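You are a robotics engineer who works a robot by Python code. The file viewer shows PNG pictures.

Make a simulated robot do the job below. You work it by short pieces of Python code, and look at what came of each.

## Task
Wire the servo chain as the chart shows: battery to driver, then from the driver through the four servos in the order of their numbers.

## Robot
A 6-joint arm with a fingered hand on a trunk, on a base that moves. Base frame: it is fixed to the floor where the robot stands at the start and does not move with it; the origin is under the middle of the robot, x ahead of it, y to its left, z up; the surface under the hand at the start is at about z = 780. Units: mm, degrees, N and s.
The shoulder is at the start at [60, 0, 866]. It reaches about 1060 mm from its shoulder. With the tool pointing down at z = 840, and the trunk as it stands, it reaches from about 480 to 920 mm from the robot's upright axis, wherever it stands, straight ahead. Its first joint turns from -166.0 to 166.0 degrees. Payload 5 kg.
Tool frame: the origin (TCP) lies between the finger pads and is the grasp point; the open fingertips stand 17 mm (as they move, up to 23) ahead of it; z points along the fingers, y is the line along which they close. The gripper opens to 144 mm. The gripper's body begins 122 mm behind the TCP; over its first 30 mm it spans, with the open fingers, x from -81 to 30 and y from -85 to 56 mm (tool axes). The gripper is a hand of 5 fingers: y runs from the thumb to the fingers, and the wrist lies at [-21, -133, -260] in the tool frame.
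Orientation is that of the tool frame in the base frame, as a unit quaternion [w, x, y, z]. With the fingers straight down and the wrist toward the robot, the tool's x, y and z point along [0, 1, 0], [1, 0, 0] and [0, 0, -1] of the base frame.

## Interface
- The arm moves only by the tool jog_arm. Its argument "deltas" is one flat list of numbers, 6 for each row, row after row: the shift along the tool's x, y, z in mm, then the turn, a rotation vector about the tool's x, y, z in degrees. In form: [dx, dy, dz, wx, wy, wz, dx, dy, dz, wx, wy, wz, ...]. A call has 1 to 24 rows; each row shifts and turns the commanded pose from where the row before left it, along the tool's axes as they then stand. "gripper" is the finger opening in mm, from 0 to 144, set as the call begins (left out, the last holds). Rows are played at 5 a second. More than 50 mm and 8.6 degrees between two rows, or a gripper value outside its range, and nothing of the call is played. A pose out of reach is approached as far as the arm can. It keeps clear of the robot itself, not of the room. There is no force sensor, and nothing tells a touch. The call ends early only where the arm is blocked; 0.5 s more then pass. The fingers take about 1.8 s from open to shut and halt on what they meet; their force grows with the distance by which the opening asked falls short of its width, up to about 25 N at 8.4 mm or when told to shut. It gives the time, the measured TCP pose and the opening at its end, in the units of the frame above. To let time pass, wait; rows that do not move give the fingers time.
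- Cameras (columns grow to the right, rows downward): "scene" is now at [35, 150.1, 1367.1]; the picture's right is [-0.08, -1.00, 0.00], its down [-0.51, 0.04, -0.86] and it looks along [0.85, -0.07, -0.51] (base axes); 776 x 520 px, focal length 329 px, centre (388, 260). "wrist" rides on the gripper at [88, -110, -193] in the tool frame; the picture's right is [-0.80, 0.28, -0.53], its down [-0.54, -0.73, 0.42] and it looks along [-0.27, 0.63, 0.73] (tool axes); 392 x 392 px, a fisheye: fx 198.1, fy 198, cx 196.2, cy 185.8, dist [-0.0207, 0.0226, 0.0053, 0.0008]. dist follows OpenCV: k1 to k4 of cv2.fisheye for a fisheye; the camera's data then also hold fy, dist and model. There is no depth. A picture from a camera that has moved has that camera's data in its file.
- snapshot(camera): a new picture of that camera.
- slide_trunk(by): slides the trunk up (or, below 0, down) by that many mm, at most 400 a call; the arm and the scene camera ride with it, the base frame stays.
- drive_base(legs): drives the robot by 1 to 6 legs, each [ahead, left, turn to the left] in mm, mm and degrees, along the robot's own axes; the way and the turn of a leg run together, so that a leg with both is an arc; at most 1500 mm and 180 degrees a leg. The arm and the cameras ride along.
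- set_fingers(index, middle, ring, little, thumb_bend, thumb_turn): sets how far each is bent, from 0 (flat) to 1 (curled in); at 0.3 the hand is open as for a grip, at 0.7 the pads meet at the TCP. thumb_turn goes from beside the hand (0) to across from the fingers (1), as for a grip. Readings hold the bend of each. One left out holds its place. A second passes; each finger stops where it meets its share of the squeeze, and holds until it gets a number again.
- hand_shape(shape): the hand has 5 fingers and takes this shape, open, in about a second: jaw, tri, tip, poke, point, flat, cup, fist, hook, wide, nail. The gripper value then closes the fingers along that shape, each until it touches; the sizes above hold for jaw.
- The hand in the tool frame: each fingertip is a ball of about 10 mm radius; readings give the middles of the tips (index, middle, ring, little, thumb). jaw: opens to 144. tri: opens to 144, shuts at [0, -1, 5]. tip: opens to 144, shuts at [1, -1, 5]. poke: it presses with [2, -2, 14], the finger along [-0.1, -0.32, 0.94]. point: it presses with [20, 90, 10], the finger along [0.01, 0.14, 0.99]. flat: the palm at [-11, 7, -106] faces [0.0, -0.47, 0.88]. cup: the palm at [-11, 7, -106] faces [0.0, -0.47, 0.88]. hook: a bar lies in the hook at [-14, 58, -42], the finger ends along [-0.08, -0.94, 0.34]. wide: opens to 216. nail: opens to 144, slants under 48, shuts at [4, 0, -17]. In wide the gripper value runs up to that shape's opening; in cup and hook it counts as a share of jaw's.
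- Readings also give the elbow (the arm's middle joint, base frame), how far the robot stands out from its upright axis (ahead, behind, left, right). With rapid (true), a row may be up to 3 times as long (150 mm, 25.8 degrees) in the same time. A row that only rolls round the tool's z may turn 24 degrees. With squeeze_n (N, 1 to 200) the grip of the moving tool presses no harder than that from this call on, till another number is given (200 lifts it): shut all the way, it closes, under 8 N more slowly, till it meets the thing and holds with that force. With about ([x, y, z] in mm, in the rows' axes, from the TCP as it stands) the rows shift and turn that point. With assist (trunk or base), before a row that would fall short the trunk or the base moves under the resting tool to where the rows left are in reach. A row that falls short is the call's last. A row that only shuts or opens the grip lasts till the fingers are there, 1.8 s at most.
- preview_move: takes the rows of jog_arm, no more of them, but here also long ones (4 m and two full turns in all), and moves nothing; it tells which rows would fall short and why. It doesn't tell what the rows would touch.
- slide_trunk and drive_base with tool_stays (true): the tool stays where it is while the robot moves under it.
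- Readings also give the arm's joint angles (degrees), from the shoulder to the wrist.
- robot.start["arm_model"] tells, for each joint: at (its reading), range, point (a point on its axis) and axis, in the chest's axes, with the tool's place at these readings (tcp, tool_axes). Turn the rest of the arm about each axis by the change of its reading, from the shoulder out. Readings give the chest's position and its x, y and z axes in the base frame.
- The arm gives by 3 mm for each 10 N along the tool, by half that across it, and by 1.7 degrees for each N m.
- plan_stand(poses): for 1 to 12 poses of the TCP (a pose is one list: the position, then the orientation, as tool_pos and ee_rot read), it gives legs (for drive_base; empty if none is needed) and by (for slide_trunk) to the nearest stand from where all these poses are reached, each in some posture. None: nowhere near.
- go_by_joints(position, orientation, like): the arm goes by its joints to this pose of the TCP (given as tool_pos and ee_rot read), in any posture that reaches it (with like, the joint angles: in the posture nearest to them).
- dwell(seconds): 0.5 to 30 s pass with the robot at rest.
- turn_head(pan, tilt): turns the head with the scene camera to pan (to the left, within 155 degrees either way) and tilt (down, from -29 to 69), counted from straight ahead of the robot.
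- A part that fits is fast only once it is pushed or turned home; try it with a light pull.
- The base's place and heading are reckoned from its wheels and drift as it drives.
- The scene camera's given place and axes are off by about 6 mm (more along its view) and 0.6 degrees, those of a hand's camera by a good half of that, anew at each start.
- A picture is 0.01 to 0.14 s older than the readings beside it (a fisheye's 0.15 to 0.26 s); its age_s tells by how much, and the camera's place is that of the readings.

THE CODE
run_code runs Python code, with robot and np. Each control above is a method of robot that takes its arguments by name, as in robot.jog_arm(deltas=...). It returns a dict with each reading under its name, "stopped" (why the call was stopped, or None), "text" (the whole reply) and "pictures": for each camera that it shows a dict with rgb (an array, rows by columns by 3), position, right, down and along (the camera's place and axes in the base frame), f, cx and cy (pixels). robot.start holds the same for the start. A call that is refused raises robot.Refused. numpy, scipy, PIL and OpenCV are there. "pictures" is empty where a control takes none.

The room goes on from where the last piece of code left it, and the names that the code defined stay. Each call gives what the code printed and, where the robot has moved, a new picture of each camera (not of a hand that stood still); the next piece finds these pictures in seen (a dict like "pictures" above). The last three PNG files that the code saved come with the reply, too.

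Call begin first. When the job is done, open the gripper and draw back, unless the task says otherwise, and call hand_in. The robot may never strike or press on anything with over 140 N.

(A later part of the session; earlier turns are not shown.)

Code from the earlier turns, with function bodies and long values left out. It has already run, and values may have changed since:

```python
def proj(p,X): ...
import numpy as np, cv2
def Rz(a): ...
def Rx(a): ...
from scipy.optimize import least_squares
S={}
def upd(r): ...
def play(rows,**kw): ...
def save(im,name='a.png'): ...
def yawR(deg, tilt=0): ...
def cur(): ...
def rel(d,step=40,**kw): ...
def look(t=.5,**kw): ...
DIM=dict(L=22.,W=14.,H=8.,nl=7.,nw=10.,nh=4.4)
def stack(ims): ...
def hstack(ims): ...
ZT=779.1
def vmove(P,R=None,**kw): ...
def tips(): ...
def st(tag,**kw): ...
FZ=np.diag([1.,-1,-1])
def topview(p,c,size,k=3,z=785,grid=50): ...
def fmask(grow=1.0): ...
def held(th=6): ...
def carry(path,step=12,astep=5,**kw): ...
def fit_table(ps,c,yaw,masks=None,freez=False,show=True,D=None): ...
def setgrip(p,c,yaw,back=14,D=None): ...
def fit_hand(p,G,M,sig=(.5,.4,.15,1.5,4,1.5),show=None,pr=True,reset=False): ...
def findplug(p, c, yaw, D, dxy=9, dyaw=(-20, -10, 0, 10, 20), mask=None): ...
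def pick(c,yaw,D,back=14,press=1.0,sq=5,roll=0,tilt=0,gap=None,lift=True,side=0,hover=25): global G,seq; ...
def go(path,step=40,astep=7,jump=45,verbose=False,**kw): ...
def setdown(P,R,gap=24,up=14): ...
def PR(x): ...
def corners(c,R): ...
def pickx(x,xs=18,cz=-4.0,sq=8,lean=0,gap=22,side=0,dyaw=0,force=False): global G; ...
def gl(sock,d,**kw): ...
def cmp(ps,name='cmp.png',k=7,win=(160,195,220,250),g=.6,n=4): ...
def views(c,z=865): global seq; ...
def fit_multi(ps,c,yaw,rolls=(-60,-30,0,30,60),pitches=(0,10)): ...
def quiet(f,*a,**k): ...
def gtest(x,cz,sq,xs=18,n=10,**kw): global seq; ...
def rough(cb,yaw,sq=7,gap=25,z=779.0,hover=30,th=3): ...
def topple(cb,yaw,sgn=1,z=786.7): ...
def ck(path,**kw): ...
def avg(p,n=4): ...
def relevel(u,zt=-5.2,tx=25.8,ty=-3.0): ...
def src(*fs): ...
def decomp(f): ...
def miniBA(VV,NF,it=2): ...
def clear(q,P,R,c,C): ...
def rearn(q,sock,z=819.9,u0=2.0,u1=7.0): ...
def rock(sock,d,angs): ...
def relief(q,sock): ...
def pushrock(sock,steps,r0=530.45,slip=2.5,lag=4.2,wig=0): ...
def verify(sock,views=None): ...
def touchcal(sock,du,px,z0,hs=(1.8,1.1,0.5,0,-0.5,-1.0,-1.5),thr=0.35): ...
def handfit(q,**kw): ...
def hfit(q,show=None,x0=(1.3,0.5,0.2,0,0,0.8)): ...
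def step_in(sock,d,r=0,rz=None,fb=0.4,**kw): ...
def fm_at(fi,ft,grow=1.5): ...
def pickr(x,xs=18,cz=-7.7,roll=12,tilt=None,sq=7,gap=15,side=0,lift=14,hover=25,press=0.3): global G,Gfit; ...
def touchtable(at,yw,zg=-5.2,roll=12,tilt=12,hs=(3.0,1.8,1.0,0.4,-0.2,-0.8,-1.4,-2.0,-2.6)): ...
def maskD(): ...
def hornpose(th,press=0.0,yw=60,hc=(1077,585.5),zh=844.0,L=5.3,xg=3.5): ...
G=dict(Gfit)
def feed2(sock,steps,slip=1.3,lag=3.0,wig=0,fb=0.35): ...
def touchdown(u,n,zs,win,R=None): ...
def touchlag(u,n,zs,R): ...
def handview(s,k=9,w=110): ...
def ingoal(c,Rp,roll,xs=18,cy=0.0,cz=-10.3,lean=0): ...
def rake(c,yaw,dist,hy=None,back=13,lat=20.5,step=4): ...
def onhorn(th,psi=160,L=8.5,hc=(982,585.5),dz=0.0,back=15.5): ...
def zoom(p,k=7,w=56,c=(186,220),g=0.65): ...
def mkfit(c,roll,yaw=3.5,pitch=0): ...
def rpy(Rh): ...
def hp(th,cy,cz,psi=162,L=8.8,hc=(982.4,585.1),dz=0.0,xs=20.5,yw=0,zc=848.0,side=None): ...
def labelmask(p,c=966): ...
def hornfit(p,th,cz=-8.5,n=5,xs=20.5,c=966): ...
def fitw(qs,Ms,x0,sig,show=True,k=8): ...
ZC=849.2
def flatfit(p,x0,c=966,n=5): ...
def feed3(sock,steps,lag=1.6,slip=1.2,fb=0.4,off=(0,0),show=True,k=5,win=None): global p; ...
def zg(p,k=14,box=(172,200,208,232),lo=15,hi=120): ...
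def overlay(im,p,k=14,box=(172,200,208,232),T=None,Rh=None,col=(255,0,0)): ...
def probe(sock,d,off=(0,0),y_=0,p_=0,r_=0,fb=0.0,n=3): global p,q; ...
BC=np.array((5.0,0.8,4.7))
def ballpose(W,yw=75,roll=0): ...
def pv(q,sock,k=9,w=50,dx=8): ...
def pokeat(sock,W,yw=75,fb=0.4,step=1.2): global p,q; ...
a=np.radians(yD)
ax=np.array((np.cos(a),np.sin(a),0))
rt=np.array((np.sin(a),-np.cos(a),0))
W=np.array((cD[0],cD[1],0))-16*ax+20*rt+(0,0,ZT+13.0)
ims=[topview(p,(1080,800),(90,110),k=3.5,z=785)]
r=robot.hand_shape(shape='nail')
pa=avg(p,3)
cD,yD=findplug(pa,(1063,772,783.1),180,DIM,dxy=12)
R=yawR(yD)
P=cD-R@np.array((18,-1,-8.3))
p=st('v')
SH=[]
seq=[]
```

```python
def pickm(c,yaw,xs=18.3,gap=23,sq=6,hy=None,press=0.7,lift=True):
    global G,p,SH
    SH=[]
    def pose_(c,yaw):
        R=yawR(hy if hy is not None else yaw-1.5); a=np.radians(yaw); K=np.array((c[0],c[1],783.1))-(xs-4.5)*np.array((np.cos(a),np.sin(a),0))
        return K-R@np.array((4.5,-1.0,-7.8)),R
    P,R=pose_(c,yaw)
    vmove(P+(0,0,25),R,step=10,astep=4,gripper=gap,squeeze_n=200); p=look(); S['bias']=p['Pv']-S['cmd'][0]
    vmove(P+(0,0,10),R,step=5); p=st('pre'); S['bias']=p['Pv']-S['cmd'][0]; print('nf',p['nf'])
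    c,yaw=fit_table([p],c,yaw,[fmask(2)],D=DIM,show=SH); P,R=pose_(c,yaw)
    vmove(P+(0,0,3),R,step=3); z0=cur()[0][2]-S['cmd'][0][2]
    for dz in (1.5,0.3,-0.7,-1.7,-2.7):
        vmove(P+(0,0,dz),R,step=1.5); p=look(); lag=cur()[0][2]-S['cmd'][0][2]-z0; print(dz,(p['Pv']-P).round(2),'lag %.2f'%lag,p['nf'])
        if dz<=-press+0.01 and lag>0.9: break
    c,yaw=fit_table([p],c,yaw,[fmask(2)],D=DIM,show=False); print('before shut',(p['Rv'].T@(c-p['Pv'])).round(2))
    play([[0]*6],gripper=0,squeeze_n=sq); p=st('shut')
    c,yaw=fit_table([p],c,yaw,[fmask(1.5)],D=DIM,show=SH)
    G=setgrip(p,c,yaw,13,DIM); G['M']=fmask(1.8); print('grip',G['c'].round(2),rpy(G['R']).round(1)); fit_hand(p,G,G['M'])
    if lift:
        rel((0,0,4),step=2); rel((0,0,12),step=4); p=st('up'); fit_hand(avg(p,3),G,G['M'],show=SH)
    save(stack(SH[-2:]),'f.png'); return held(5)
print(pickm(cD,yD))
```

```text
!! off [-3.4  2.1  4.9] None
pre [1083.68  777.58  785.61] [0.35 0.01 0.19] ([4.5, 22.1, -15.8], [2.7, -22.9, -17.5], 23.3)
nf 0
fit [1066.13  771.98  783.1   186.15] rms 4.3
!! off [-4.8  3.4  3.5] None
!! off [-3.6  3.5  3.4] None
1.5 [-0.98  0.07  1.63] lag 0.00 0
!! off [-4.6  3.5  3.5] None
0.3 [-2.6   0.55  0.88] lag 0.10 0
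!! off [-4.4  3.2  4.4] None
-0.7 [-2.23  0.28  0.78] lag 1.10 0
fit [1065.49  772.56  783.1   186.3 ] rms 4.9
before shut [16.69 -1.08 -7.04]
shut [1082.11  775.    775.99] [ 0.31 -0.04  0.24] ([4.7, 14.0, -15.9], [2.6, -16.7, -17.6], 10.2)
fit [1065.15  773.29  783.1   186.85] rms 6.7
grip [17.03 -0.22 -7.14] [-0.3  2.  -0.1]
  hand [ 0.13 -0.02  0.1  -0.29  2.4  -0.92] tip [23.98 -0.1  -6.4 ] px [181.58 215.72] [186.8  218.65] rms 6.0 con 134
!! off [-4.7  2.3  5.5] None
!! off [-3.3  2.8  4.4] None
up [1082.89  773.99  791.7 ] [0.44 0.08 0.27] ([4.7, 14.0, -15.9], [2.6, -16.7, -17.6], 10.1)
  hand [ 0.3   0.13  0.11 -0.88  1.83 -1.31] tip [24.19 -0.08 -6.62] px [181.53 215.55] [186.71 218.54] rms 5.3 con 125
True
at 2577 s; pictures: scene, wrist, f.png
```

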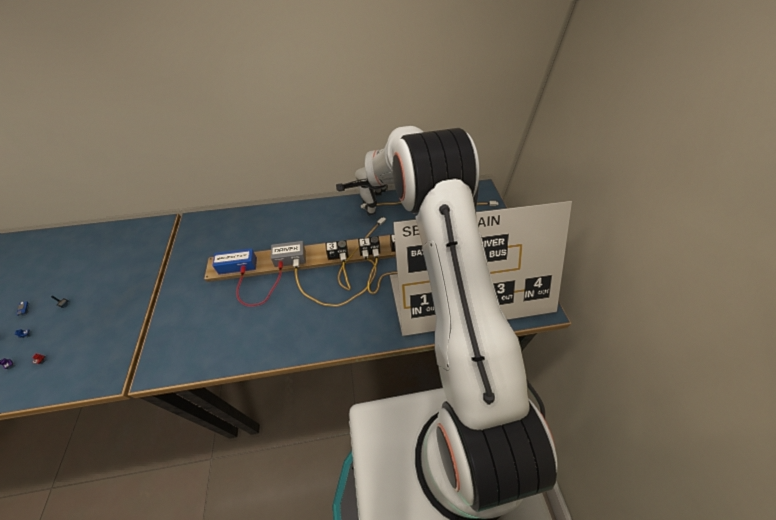

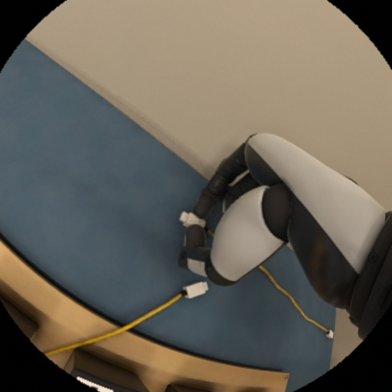

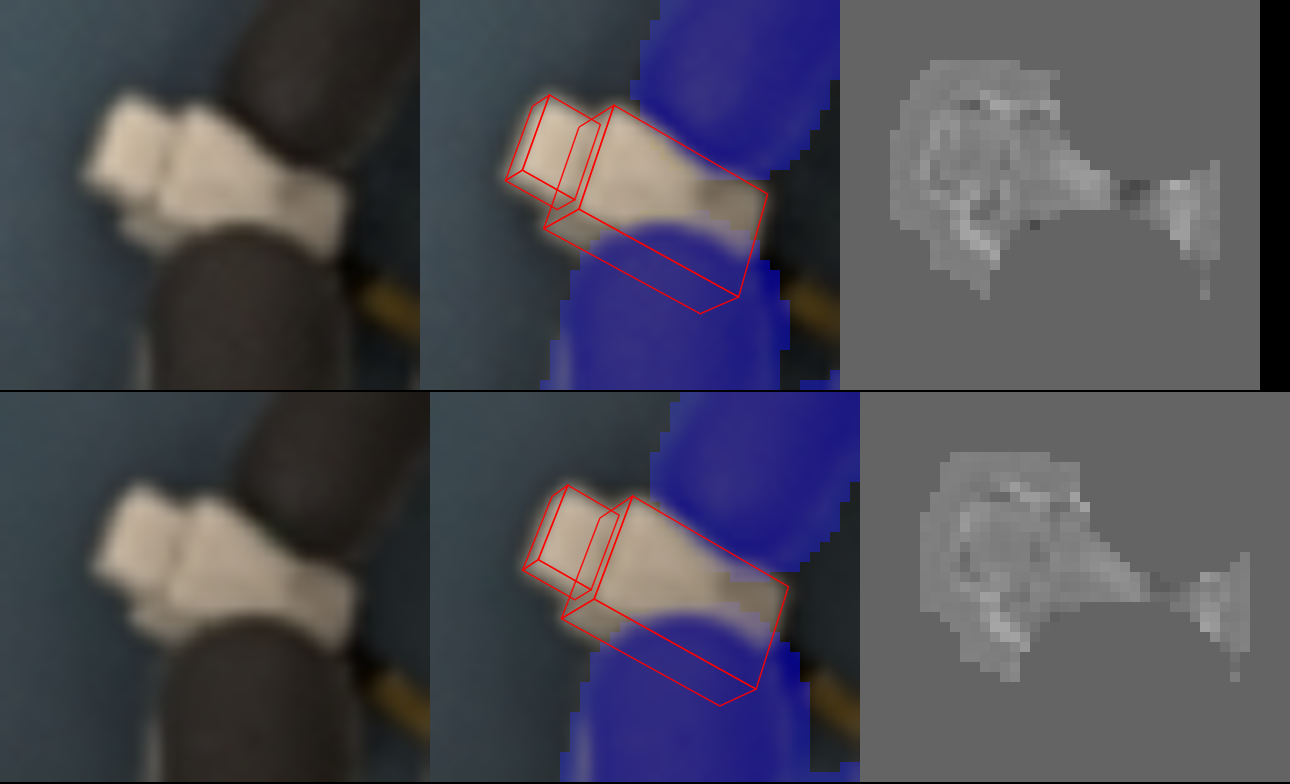

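```python
path=[((1075,765,830),yawR(178)),((950,770,835),yawR(172)),((790,770,835),yawR(172))]
for P,R in path: vmove(P,R,step=14,astep=4,squeeze_n=7); 
p=st('f'); print(p['nf'],held(5)); S['bias']=p['Pv']-S['cmd'][0]; fit_hand(p,G,G['M'])
print(carry([((800,740,885),yawR(170)),((890,660,890),yawR(162)),((905,570,885),yawR(155)),((905,505,860),yawR(155))],step=14))
p=st('f'); print(p['nf']); S['bias']=p['Pv']-S['cmd'][0]; fit_hand(p,G,G['M'])
```

```text
!! off [-3.4  0.3  5.4] None
!! off [-4.3 -0.5  5.1] None
f [786.79 767.24 836.59] [0.43 0.34 0.7 ] ([3.9, 14.4, -15.9], [2.6, -16.7, -17.6], 10.0)
6 True
  hand [ 0.25  0.64  0.   -1.38  2.35 -2.72] tip [24.08 -0.06 -6.34] px [181.49 215.66] [186.65 218.75] rms 4.4 con 87
!! off [-3.5  0.3  7.3] None
True
f [907.5  505.46 859.26] [0.18 0.07 0.28] ([5.5, 13.0, -16.2], [2.6, -17.2, -18.3], 9.4)
5
  hand [ 0.44  0.3   0.05 -3.62  5.94 -0.09] tip [23.95 -0.42 -5.15] px [180.99 216.3 ] [186.38 219.03] rms 8.5 con 80
at 2591 s; pictures: scene, wrist
```

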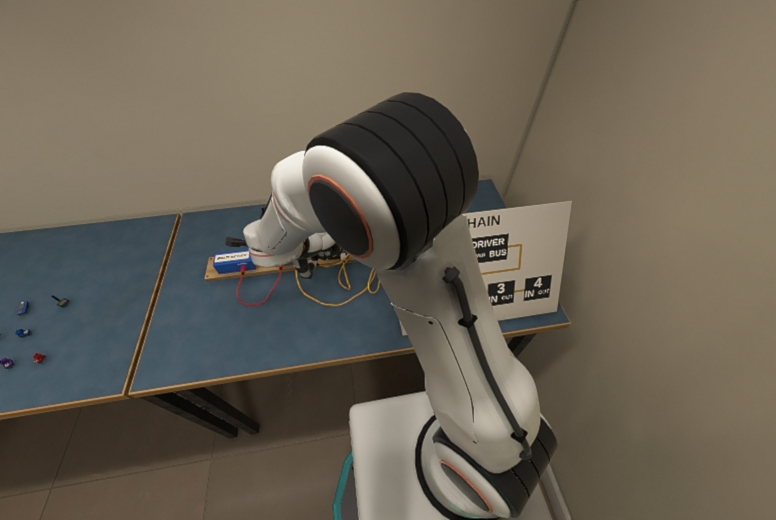

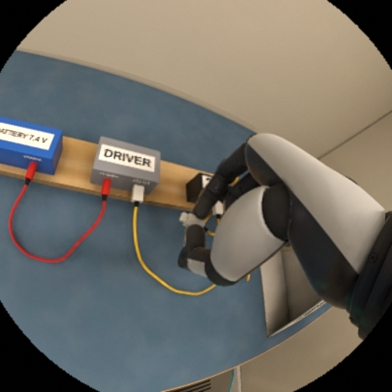

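```python
print(carry([((915,500,870),yawR(100))],step=14))
p=st('f'); print(p['nf']); S['bias']=p['Pv']-S['cmd'][0]
save(topview(avg(p,3),(1050,640),(400,340),k=2.6,z=795),'a.png')
```

```text
True
f [914.91 498.53 868.84] [ 0.32 -0.03  0.46] ([5.5, 13.0, -16.2], [2.6, -17.2, -18.3], 9.4)
6
at 2594 s; pictures: scene, wrist, a.png
```

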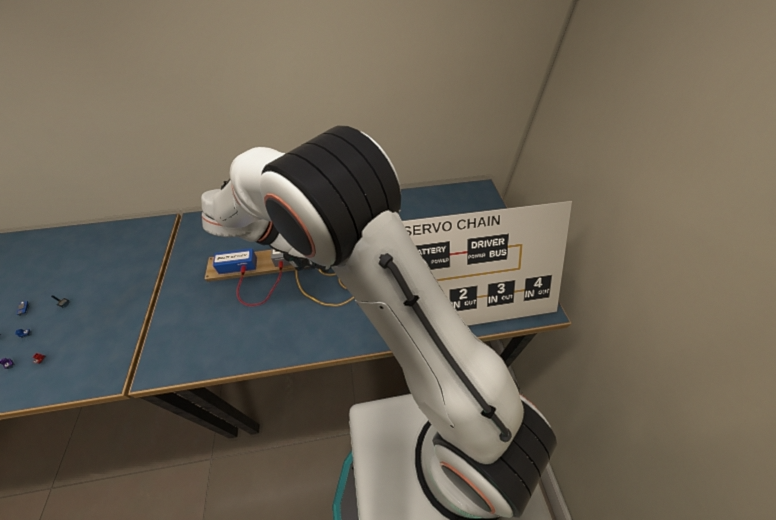

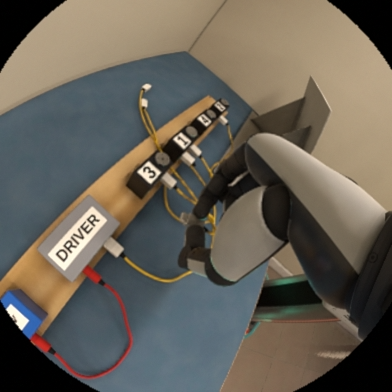

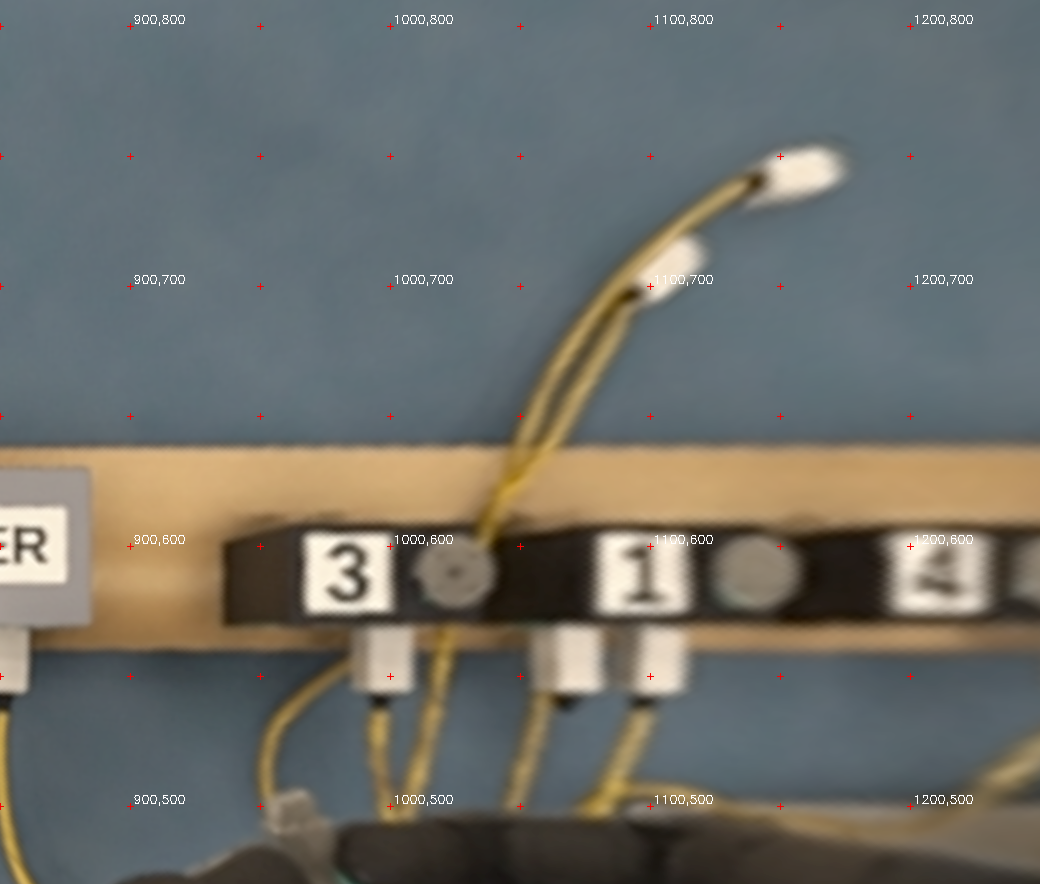

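```python
P,R=hp(-1.5,-1.2,-8.3,L=7.5,psi=166,xs=17.7,zc=ZC,yw=1)
print(carry([((940,505,875),yawR(140)),((975,545,875),yawR(160)),(P+(0,0,14),R)],step=12))
p=st('hov'); S['bias']=p['Pv']-S['cmd'][0]; ims=[zoom(p,k=5)]
def approachz(P,R,dzs,fb=0.6):
    global p
    for dz in dzs:
        vmove(P+(0,0,dz),R,step=1.5); p=look(); e=p['Pv']-P-(0,0,dz); print(dz,e.round(2),tips())
        S['bias']=S['bias']+fb*np.clip(e,-1,1)*np.array((1,1,1 if dz>=3 else 0))
        if dz<3 and e[2]>0.9: print('contact'); return dz
    return dz
dz=approachz(P,R,(4,3,1.5,0.6,-0.2,-1.0)); ims.append(zoom(p,k=5)); print('z of plug centre at contact',(p['Pv']+p['Rv']@np.array((2.2,-1.2,-8.3)))[2])
play([[0]*6],gripper=20,squeeze_n=3); p=look(); print((p['Pv']-P).round(2),tips()); ims.append(zoom(p,k=5))
xh,f1,_,_=flatfit(p,(965,582,166))
save(stack([hstack(ims),f1]),'b.png')
```

```text
!! off [-2.1 -0.4  6.2] None
True
hov [982.02 581.09 855.46] [0.16 0.24 0.47] ([4.2, 14.5, -16.2], [3.8, -16.4, -18.3], 8.4)
4 [ 0.78 -0.16  1.34] ([4.2, 14.5, -16.2], [3.8, -16.4, -18.3], 8.4)
3 [ 0.33 -0.46  0.61] ([4.2, 14.5, -16.2], [3.8, -16.4, -18.3], 8.4)
!! off [-1.9  0.7  5.8] None
1.5 [0.56 0.56 0.49] ([4.2, 14.5, -16.2], [3.8, -16.4, -18.3], 8.2)
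0.6 [-0.39  0.22  0.91] ([4.2, 14.5, -16.2], [3.7, -16.0, -17.6], 8.2)
contact
z of plug centre at contact 850.7223448714119
[-0.47  0.21  1.14] ([4.6, 19.7, -15.2], [2.8, -21.8, -18.9], 17.0)
[967.06 590.92 849.2  128.71   0.    -0.  ] cost 652.9 435
L 8.3 along -1.4 in hand [18.11  8.   -6.82] [ -1.4 -36.8   0.4]
at 2606 s; pictures: scene, wrist, b.png
```

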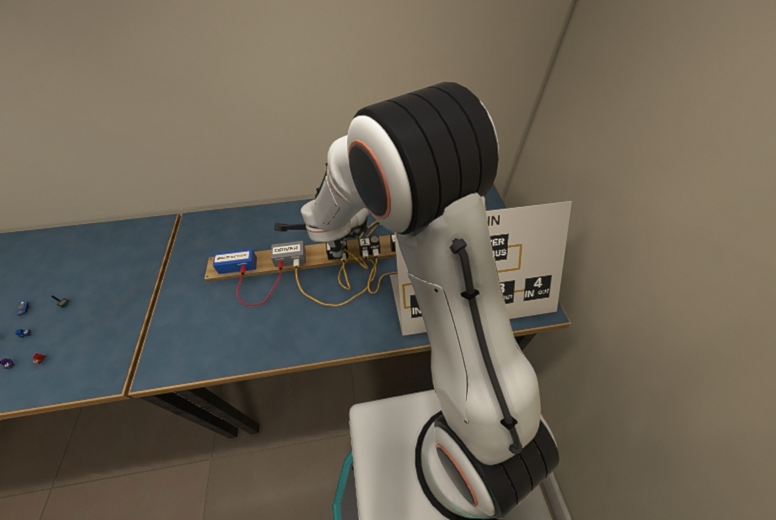

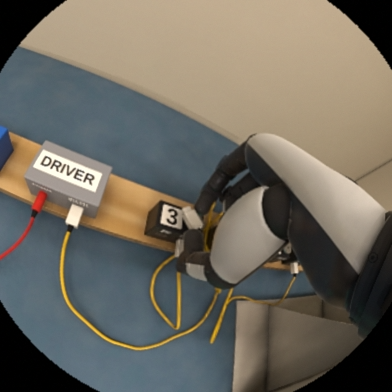

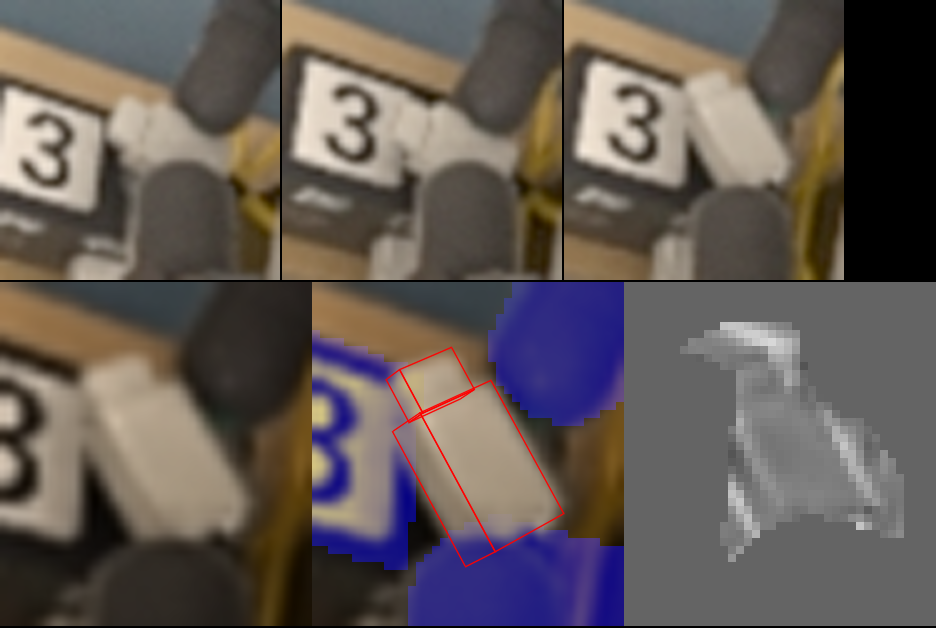

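```python
q=avg(p,8); M_=maskD()|labelmask(q); out=[]
for x0 in ((967,590,849.2,130,0,0),(967,586,854,140,-20,0),(967,586,853,140,-15,-20)):
    x,s_=fitw([q],[M_],x0,(9,9,4,20,20,20),k=9); out.append(s_[0])
    c_,R_=PR(x); print('  zmin',corners(c_,R_)[:,2].min().round(1),'tail',(c_-22*R_[:,0]).round(1))
save(stack(out),'f.png'); save(zg(q,k=14,box=(168,195,222,245),lo=5,hi=210),'b.png')
```

```text
[961.01 584.92 860.   139.23 -12.63  -5.2 ] cost 639.5 454
  zmin 850.7 tail [977.3 570.9 855.2]
[961.01 584.1  860.66 142.64 -16.62  -6.42] cost 598.9 451
  zmin 849.8 tail [977.8 571.3 854.4]
[961.06 584.01 860.62 143.58 -17.43  -6.9 ] cost 558.6 448
  zmin 849.4 tail [978.  571.6 854. ]
at 2606 s; pictures: f.png, b.png
```

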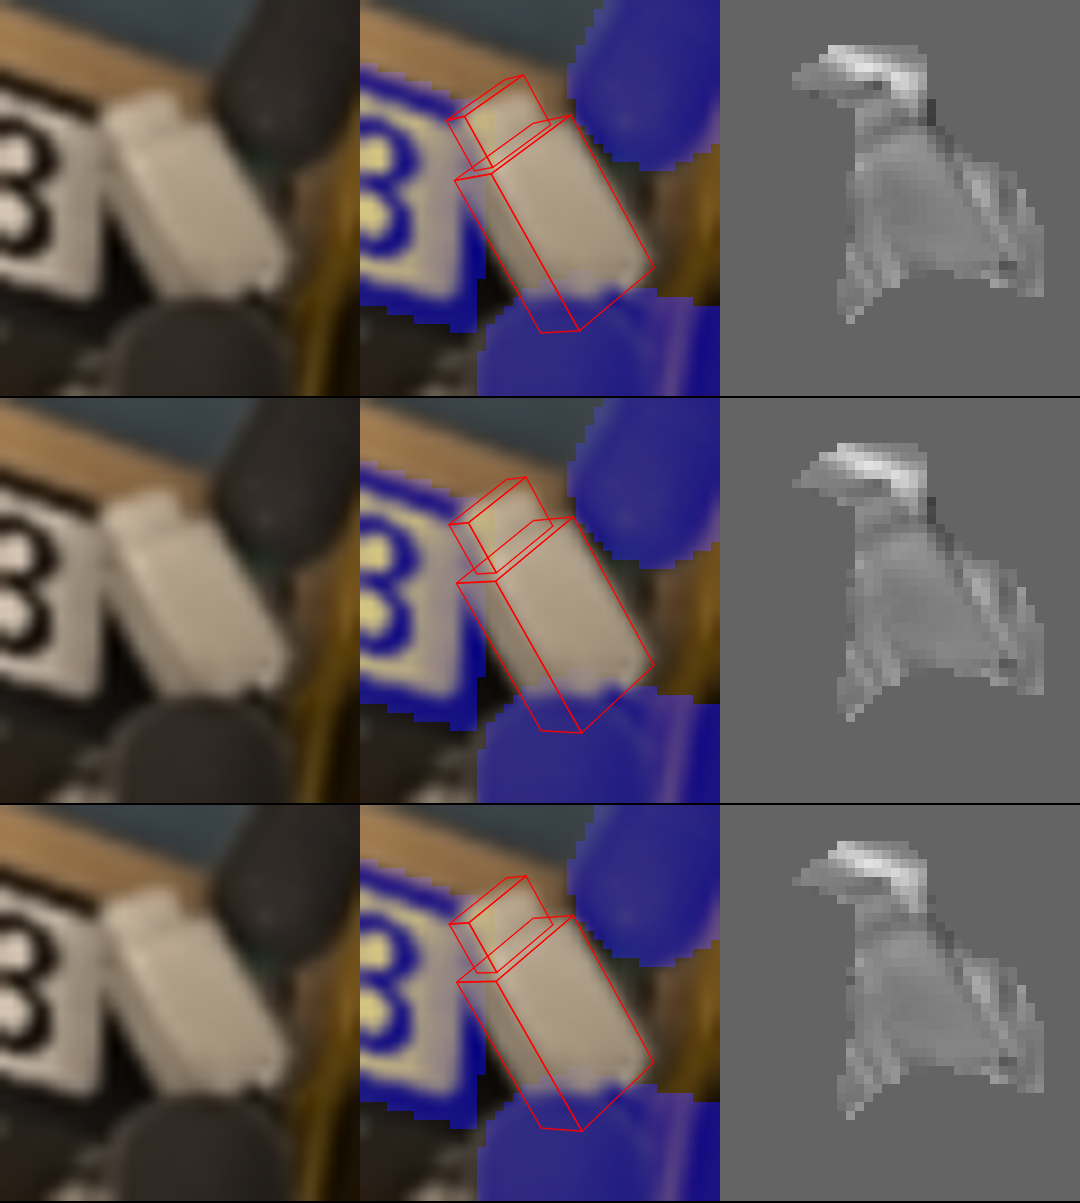

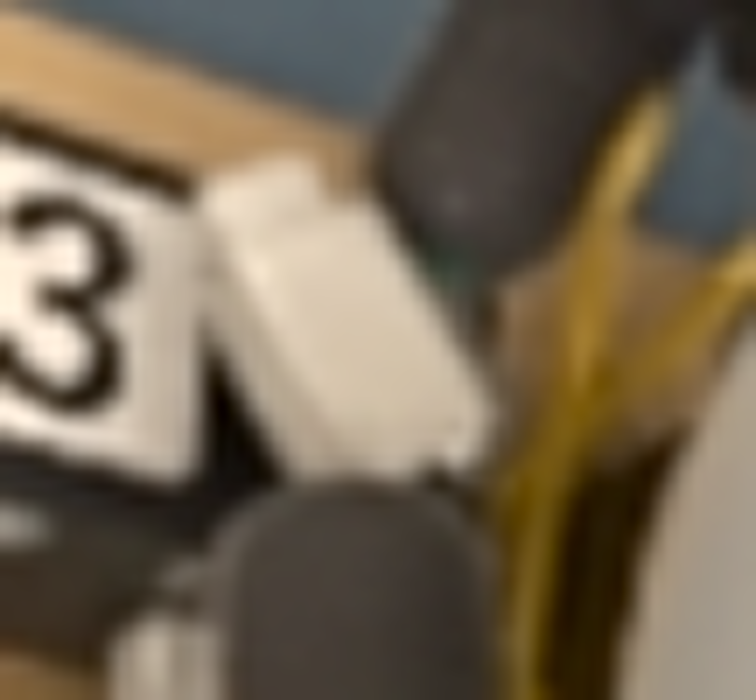

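```python
play([[0]*6],gripper=0,squeeze_n=2); p=look(); print((p['Pv']-P).round(2),tips()); q=avg(p,5); ims=[zg(q,k=9,box=(168,195,222,245),lo=5,hi=210)]
play([[0]*6],gripper=0,squeeze_n=4); p=look(); print((p['Pv']-P).round(2),tips()); q=avg(p,5); ims.append(zg(q,k=9,box=(168,195,222,245),lo=5,hi=210))
M_=maskD()|labelmask(q)
x,s_=fitw([q],[M_],(965,582,853,160,-15,0),(9,9,2,20,20,10),k=9)
c_,R_=PR(x); print((p['Rv'].T@(c_-p['Pv'])).round(1),rpy(p['Rv'].T@R_).round(1))
save(stack([hstack(ims),s_[0]]),'b.png')
```

```text
[-0.37  0.1   1.34] ([4.1, 16.2, -16.3], [3.1, -17.4, -18.4], 12.4)
[-0.45  0.18  1.36] ([4.5, 16.2, -15.6], [2.5, -16.8, -18.7], 11.4)
[958.45 586.67 855.86 153.93  -8.68  -4.25] cost 489.2 346
[ 25.4   1.9 -13.4] [  2.7 -12.1  -7.5]
at 2609 s; pictures: scene, wrist, b.png
```

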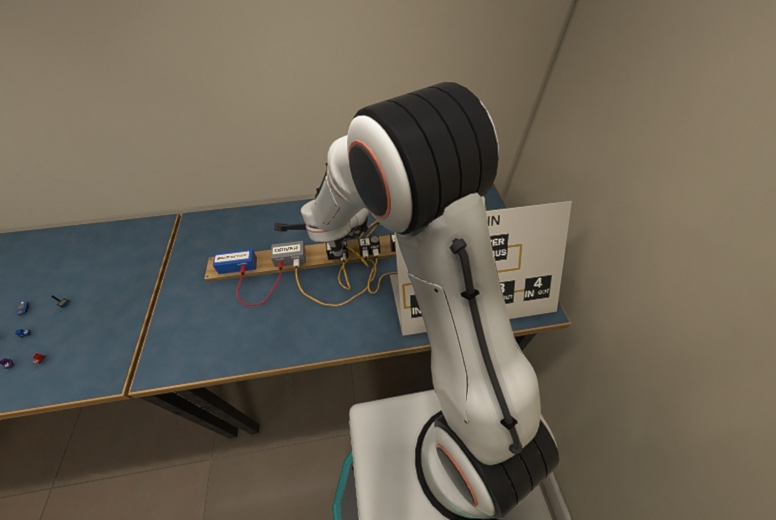

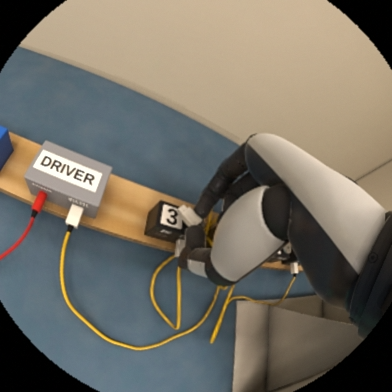

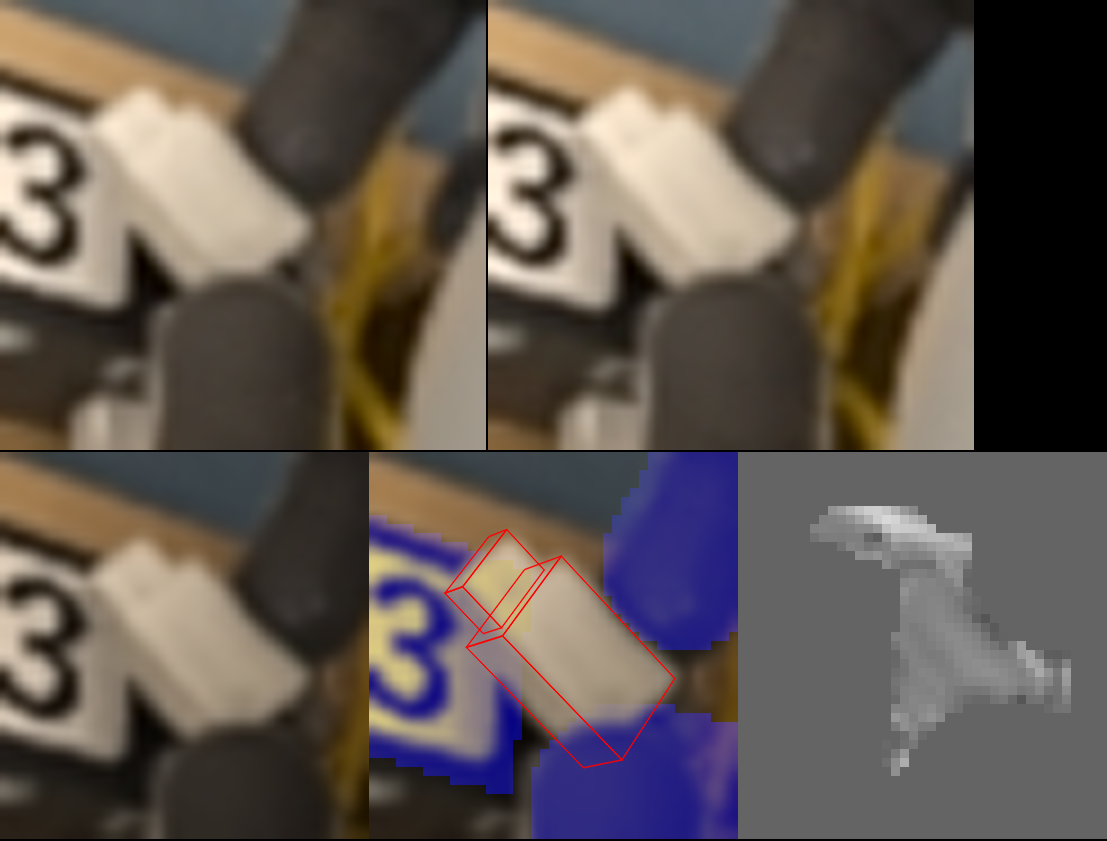

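```python
R=yawR(150); Kh=np.array((9.5,-0.5,-8.6)); P=np.array((982.4,585.1,ZC))-R@Kh
rel((0,0,3),step=1.5); vmove(P+(0,0,4),R,step=1.5,astep=3); p=look(); S['bias']=p['Pv']-S['cmd'][0]; print(tips())
q=avg(p,3); ims=[zg(q,k=7,box=(168,195,222,245),lo=5,hi=210)]
dz=approachz(P,R,(3,1.5,0.6,-0.2)); q=avg(p,3); ims.append(zg(q,k=7,box=(168,195,222,245),lo=5,hi=210))
play([[0]*6],gripper=17,squeeze_n=3); p=look(); print((p['Pv']-P).round(2),tips()); q=avg(p,4); ims.append(zg(q,k=7,box=(168,195,222,245),lo=5,hi=210))
xh,f1,_,_=flatfit(p,(967,595,140))
x,s_=fitw([q],[maskD()|labelmask(q)],xh,(9,9,2,20,20,10),k=8)
save(stack([hstack(ims),f1]),'b.png')
```

```text
!! off [-3.4  1.4  5.9] None
([4.5, 16.2, -15.6], [2.5, -16.8, -18.7], 11.3)
3 [ 0.52  0.14 -0.09] ([4.5, 16.2, -15.6], [2.5, -16.8, -18.7], 11.3)
1.5 [0.55 0.06 0.29] ([4.5, 16.2, -15.6], [2.5, -16.8, -18.7], 11.3)
!! off [-3.6  0.   5.1] None
0.6 [ 0.5  -0.28  0.54] ([4.2, 15.2, -16.2], [3.2, -16.5, -17.9], 10.5)
!! off [-1.7  2.4  6. ] None
-0.2 [-0.29  0.76  0.79] ([4.2, 15.2, -16.2], [2.2, -18.1, -17.7], 11.2)
[-0.42  0.78 -0.01] ([5.1, 19.2, -16.1], [3.0, -19.6, -17.5], 17.0)
[972.21 594.43 849.2  148.44   0.    -0.  ] cost 1010.0 559
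L -2.6 along -1.9 in hand [22.24  2.25 -8.54] [-0.3 -2.1  0.1]
[970.13 593.91 854.5  133.8    9.83 -12.29] cost 957.0 590
at 2618 s; pictures: scene, wrist, b.png
```

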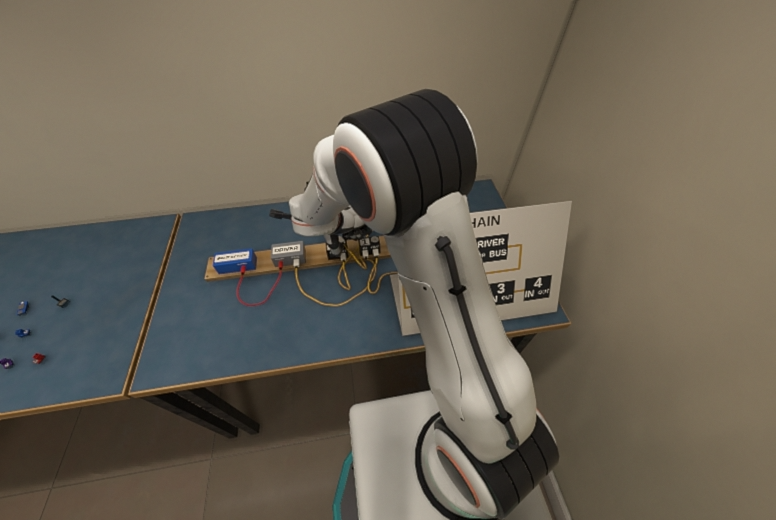

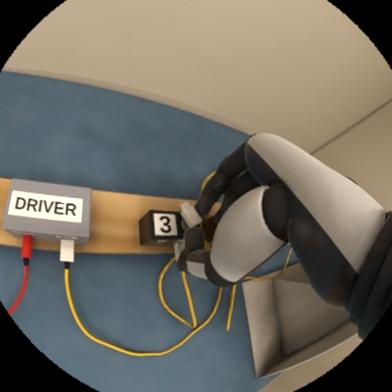

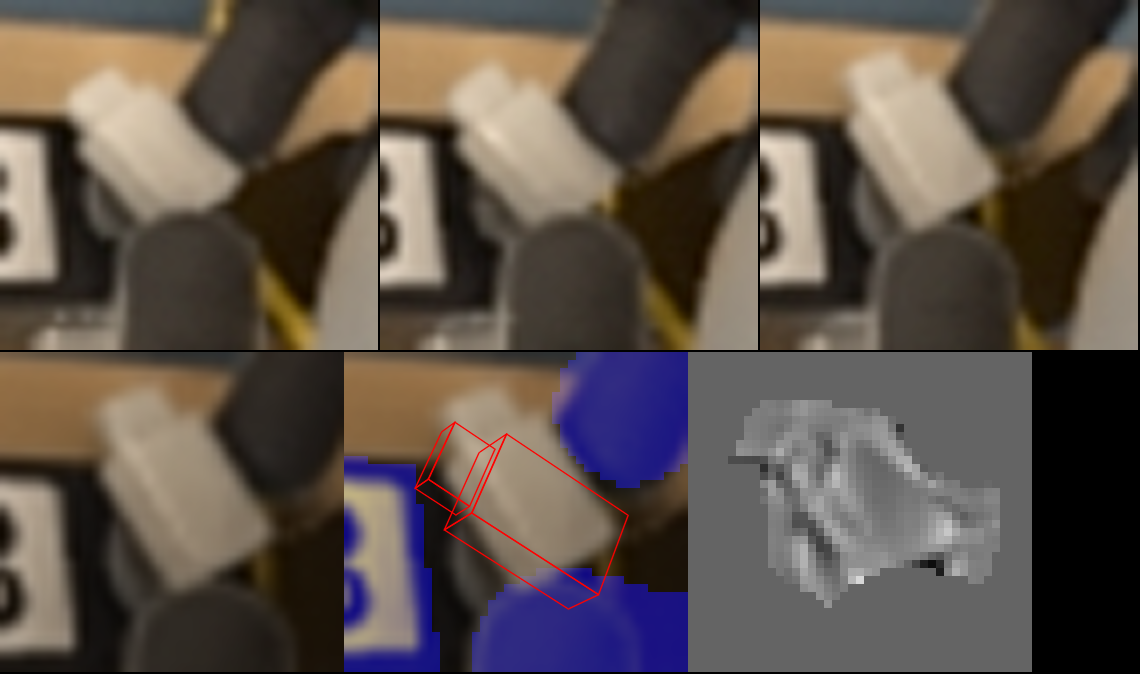

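```python
q=avg(p,10)
box=(172,195,214,237); im=zg(q,k=20,box=box,lo=20,hi=200)
for i in range(box[0],box[2],2): cv2.putText(im,str(i),(int((i-box[0]+.5)*20)-12,12),0,0.35,(0,255,0),1)
for j in range(box[1]+1,box[3],2): cv2.putText(im,str(j),(0,int((j-box[1]+.5)*20)+4),0,0.35,(0,255,0),1)
uvs=np.array([(182.6,210.5),(192.2,205.6),(201.0,220.2),(191.3,225.0)]); X=np.array([(0,7,4),(0,-7,4),(-22,-7,4),(-22,7,4)],float)
for x0 in ((972,596,849.2,120,0,0),(968,590,858,145,-30,0)):
    f=lambda x: np.r_[(proj(q,PR(x)[0]+X@PR(x)[1].T)-uvs).ravel()/0.4,(corners(*PR(x))[:,2].min()-845)/0.7]
    s_=least_squares(f,x0); print(s_.x.round(1),round(s_.cost,1)); c_,R_=PR(s_.x); print('  tail',(c_-22*R_[:,0]).round(1))
    x,sh_=fitw([q],[maskD()|labelmask(q)],s_.x,(3,3,1,10,10,10),k=9)
for u_ in uvs: cv2.circle(im,tuple(((u_+0.5-box[:2])*20).astype(int)),4,(255,0,0),1)
save(im,'b.png'); save(sh_[0],'f.png')
```

```text
[975.4 599.2 850.7 100.5  23.8 -20.9] 11.8
  tail [979.1 579.4 859.5]
[972.96 599.83 853.1  112.16   9.31  -7.71] cost 902.9 623
[970.2 600.  860.4 138.2 -22.6 -60.5] 11.1
  tail [985.3 586.5 852. ]
[953.53 591.59 884.58 133.89 -23.04 -63.15] cost 1974.4 765
at 2618 s; pictures: b.png, f.png
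```

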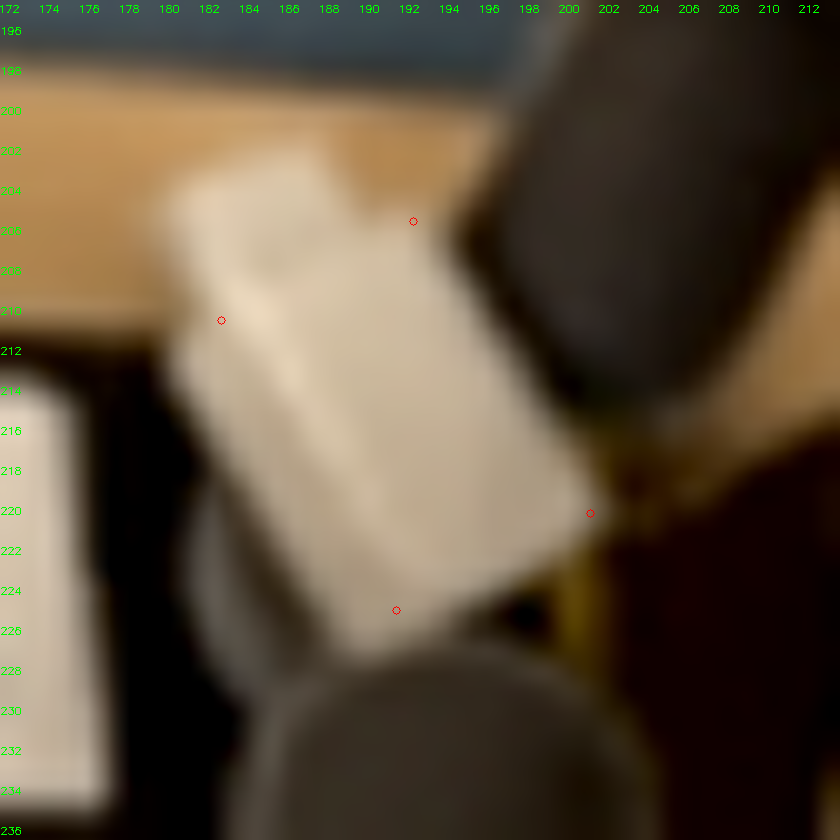

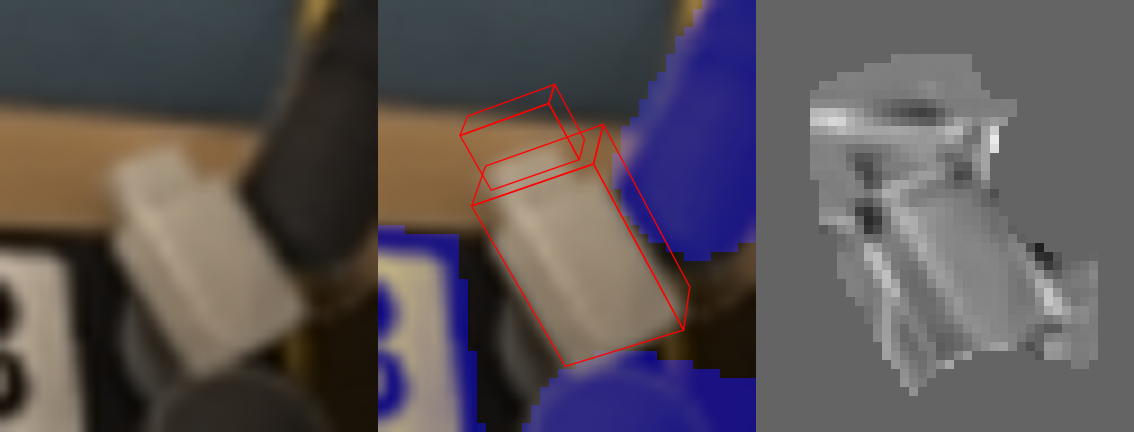

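```python
uvs=np.array([(184.3,209.6),(192.6,205.6),(201.4,220.4),(192.6,224.8),(180.3,213.0),(189.0,227.3),(180.6,204.6),(186.8,202.0)]); X=np.array([(0,7,4),(0,-7,4),(-22,-7,4),(-22,7,4),(0,7,-4),(-22,7,-4),(7,5.1,2),(7,-5.1,2)],float)
for x0 in ((972,596,849.2,120,0,0),(968,590,858,145,-30,0)):
    f=lambda x: np.r_[(proj(q,PR(x)[0]+X@PR(x)[1].T)-uvs).ravel()/0.5,(corners(*PR(x))[:,2].min()-845)/0.7]
    s_=least_squares(f,x0); print(s_.x.round(1),round(s_.cost,1)); c_,R_=PR(s_.x); print('  tail',(c_-22*R_[:,0]).round(1), 'in hand',(p['Rv'].T@(c_-p['Pv'])).round(1),(p['Rv'].T@(c_-22*R_[:,0]-p['Pv'])).round(1))
f=lambda x: (proj(q,PR(np.r_[x[:2],ZC,x[2],0,0])[0]+X@Rz(x[2]).T)-uvs).ravel()/0.5
s2=least_squares(f,(975,600,115)); print('flat',s2.x.round(1),round(s2.cost,1))
```

```text
[976.1 601.3 848.3 108.6  13.4  -0. ] 16.3
  tail [982.9 581.1 853.4] in hand [22.3 10.2 -7.6] [  6.4  -4.1 -12.8]
[976.1 601.3 848.3 108.5  13.5   0. ] 16.3
  tail [982.9 581.  853.4] in hand [22.3 10.2 -7.6] [  6.4  -4.1 -12.8]
flat [975.4 601.8 116.9] 23.9
at 2618 s; pictures: none, as the robot has not moved
```

```python
R=yawR(116); K=np.array((976,601.3,ZC))-12.5*np.array((np.cos(np.radians(113)),np.sin(np.radians(113)),0)); P=K-R@np.array((4.5,-1.0,-7.6))
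print(P,S['cmd'][0]+S['bias'])
vmove(P,R,step=1.5,astep=5,gripper=20.5); p=look(); print((p['Pv']-P).round(2),tips()); q=avg(p,6)
box=(166,195,214,237); im=zg(q,k=16,box=box,lo=20,hi=200)
G['T']=np.array((24.7,-1.3,-8.3)); G['R']=FZ.copy(); save(overlay(im,q,k=16,box=box),'b.png')
```

```text
[983.75560331 586.18748727 841.6       ] [990.70362165 581.23818714 840.4       ]
!! off [-4.3 -0.1  5.3] None
[-1.69 -1.3  -0.23] ([4.8, 21.1, -16.0], [2.8, -22.4, -18.1], 19.3)
at 2620 s; pictures: scene, wrist, b.png
```

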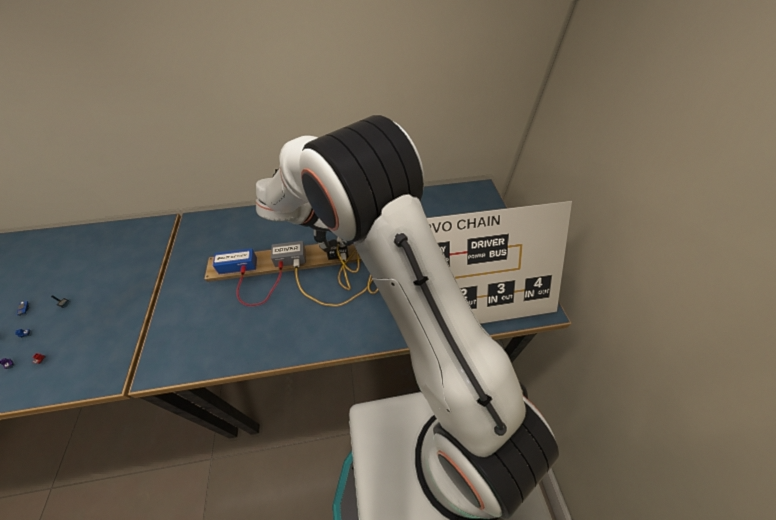

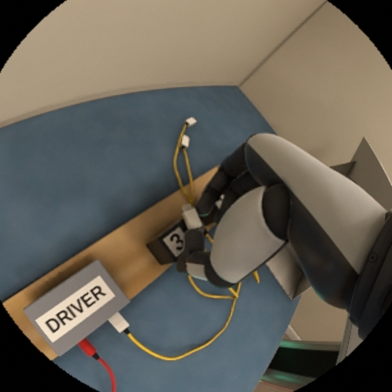

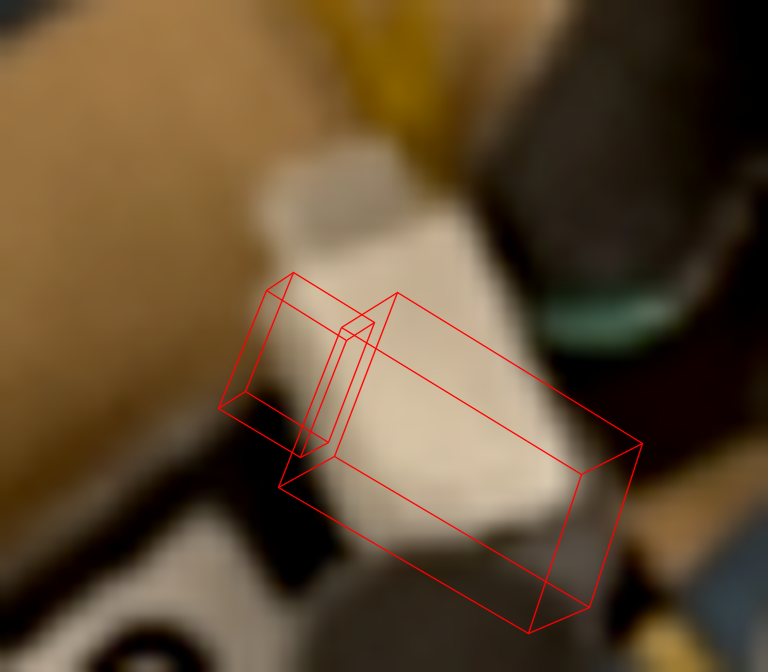

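```python
rel(3.5*R[:,0]+1.5*R[:,1],step=1.5); p=look(); q=avg(p,3); ims=[overlay(zg(q,k=8,box=box,lo=20,hi=200),q,k=8,box=box)]
play([[0]*6],gripper=0,squeeze_n=2); p=look(); print((p['Pv']-P).round(2),tips()); q=avg(p,3); ims.append(overlay(zg(q,k=8,box=box,lo=20,hi=200),q,k=8,box=box))
play([[0]*6],gripper=0,squeeze_n=5); p=look(); print((p['Pv']-P).round(2),tips()); q=avg(p,3); ims.append(overlay(zg(q,k=8,box=box,lo=20,hi=200),q,k=8,box=box))
save(hstack(ims),'b.png')
```

```text
!! off [-3.4  1.1  5.6] None
[-1.07  2.68  0.03] ([3.7, 12.8, -16.8], [2.8, -17.6, -18.3], 8.4)
[-1.08  2.72 -0.14] ([5.1, 13.3, -16.0], [2.6, -15.9, -18.0], 7.1)
at 2624 s; pictures: scene, wrist, b.png
```

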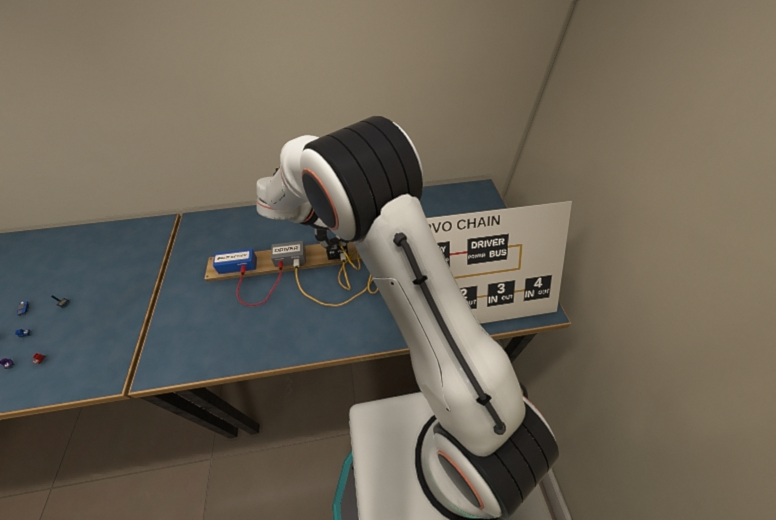

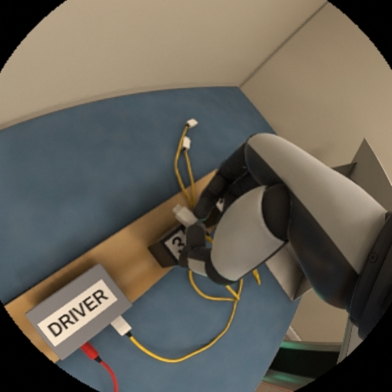

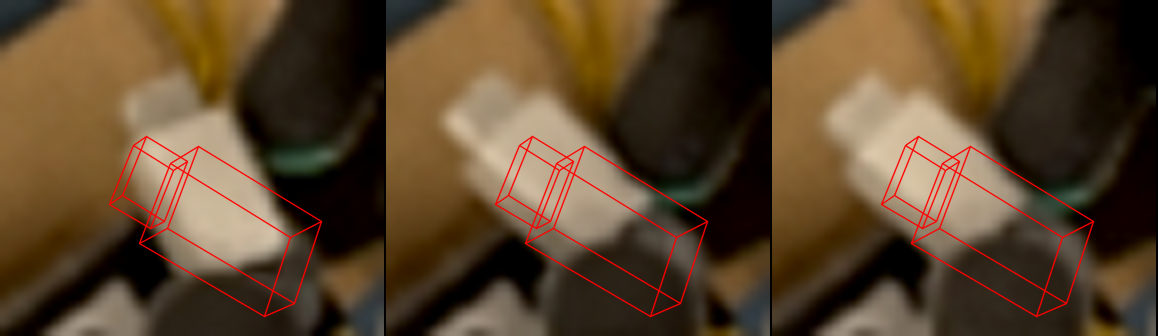

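```python
S['th']=3.5
rel((0,0,8),step=2); p=look(); print(tips()); ims=[zoom(p,k=4,w=70,c=(184,212))]
print(carry([((950,560,855),yawR(125)),((925,505,840),yawR(145)),((918,470,800),yawR(160))],step=5,astep=3))
p=st('low'); S['bias']=p['Pv']-S['cmd'][0]; ims.append(zoom(p,k=4,w=70,c=(184,212)))
save(hstack(ims),'b.png')
```

```text
([5.1, 13.3, -16.0], [2.6, -15.9, -18.0], 6.5)
True
low [919.35 469.21 799.73] [0.43 0.07 0.28] ([5.1, 13.3, -16.0], [2.6, -15.9, -18.0], 6.5)
at 2635 s; pictures: scene, wrist, b.png
```

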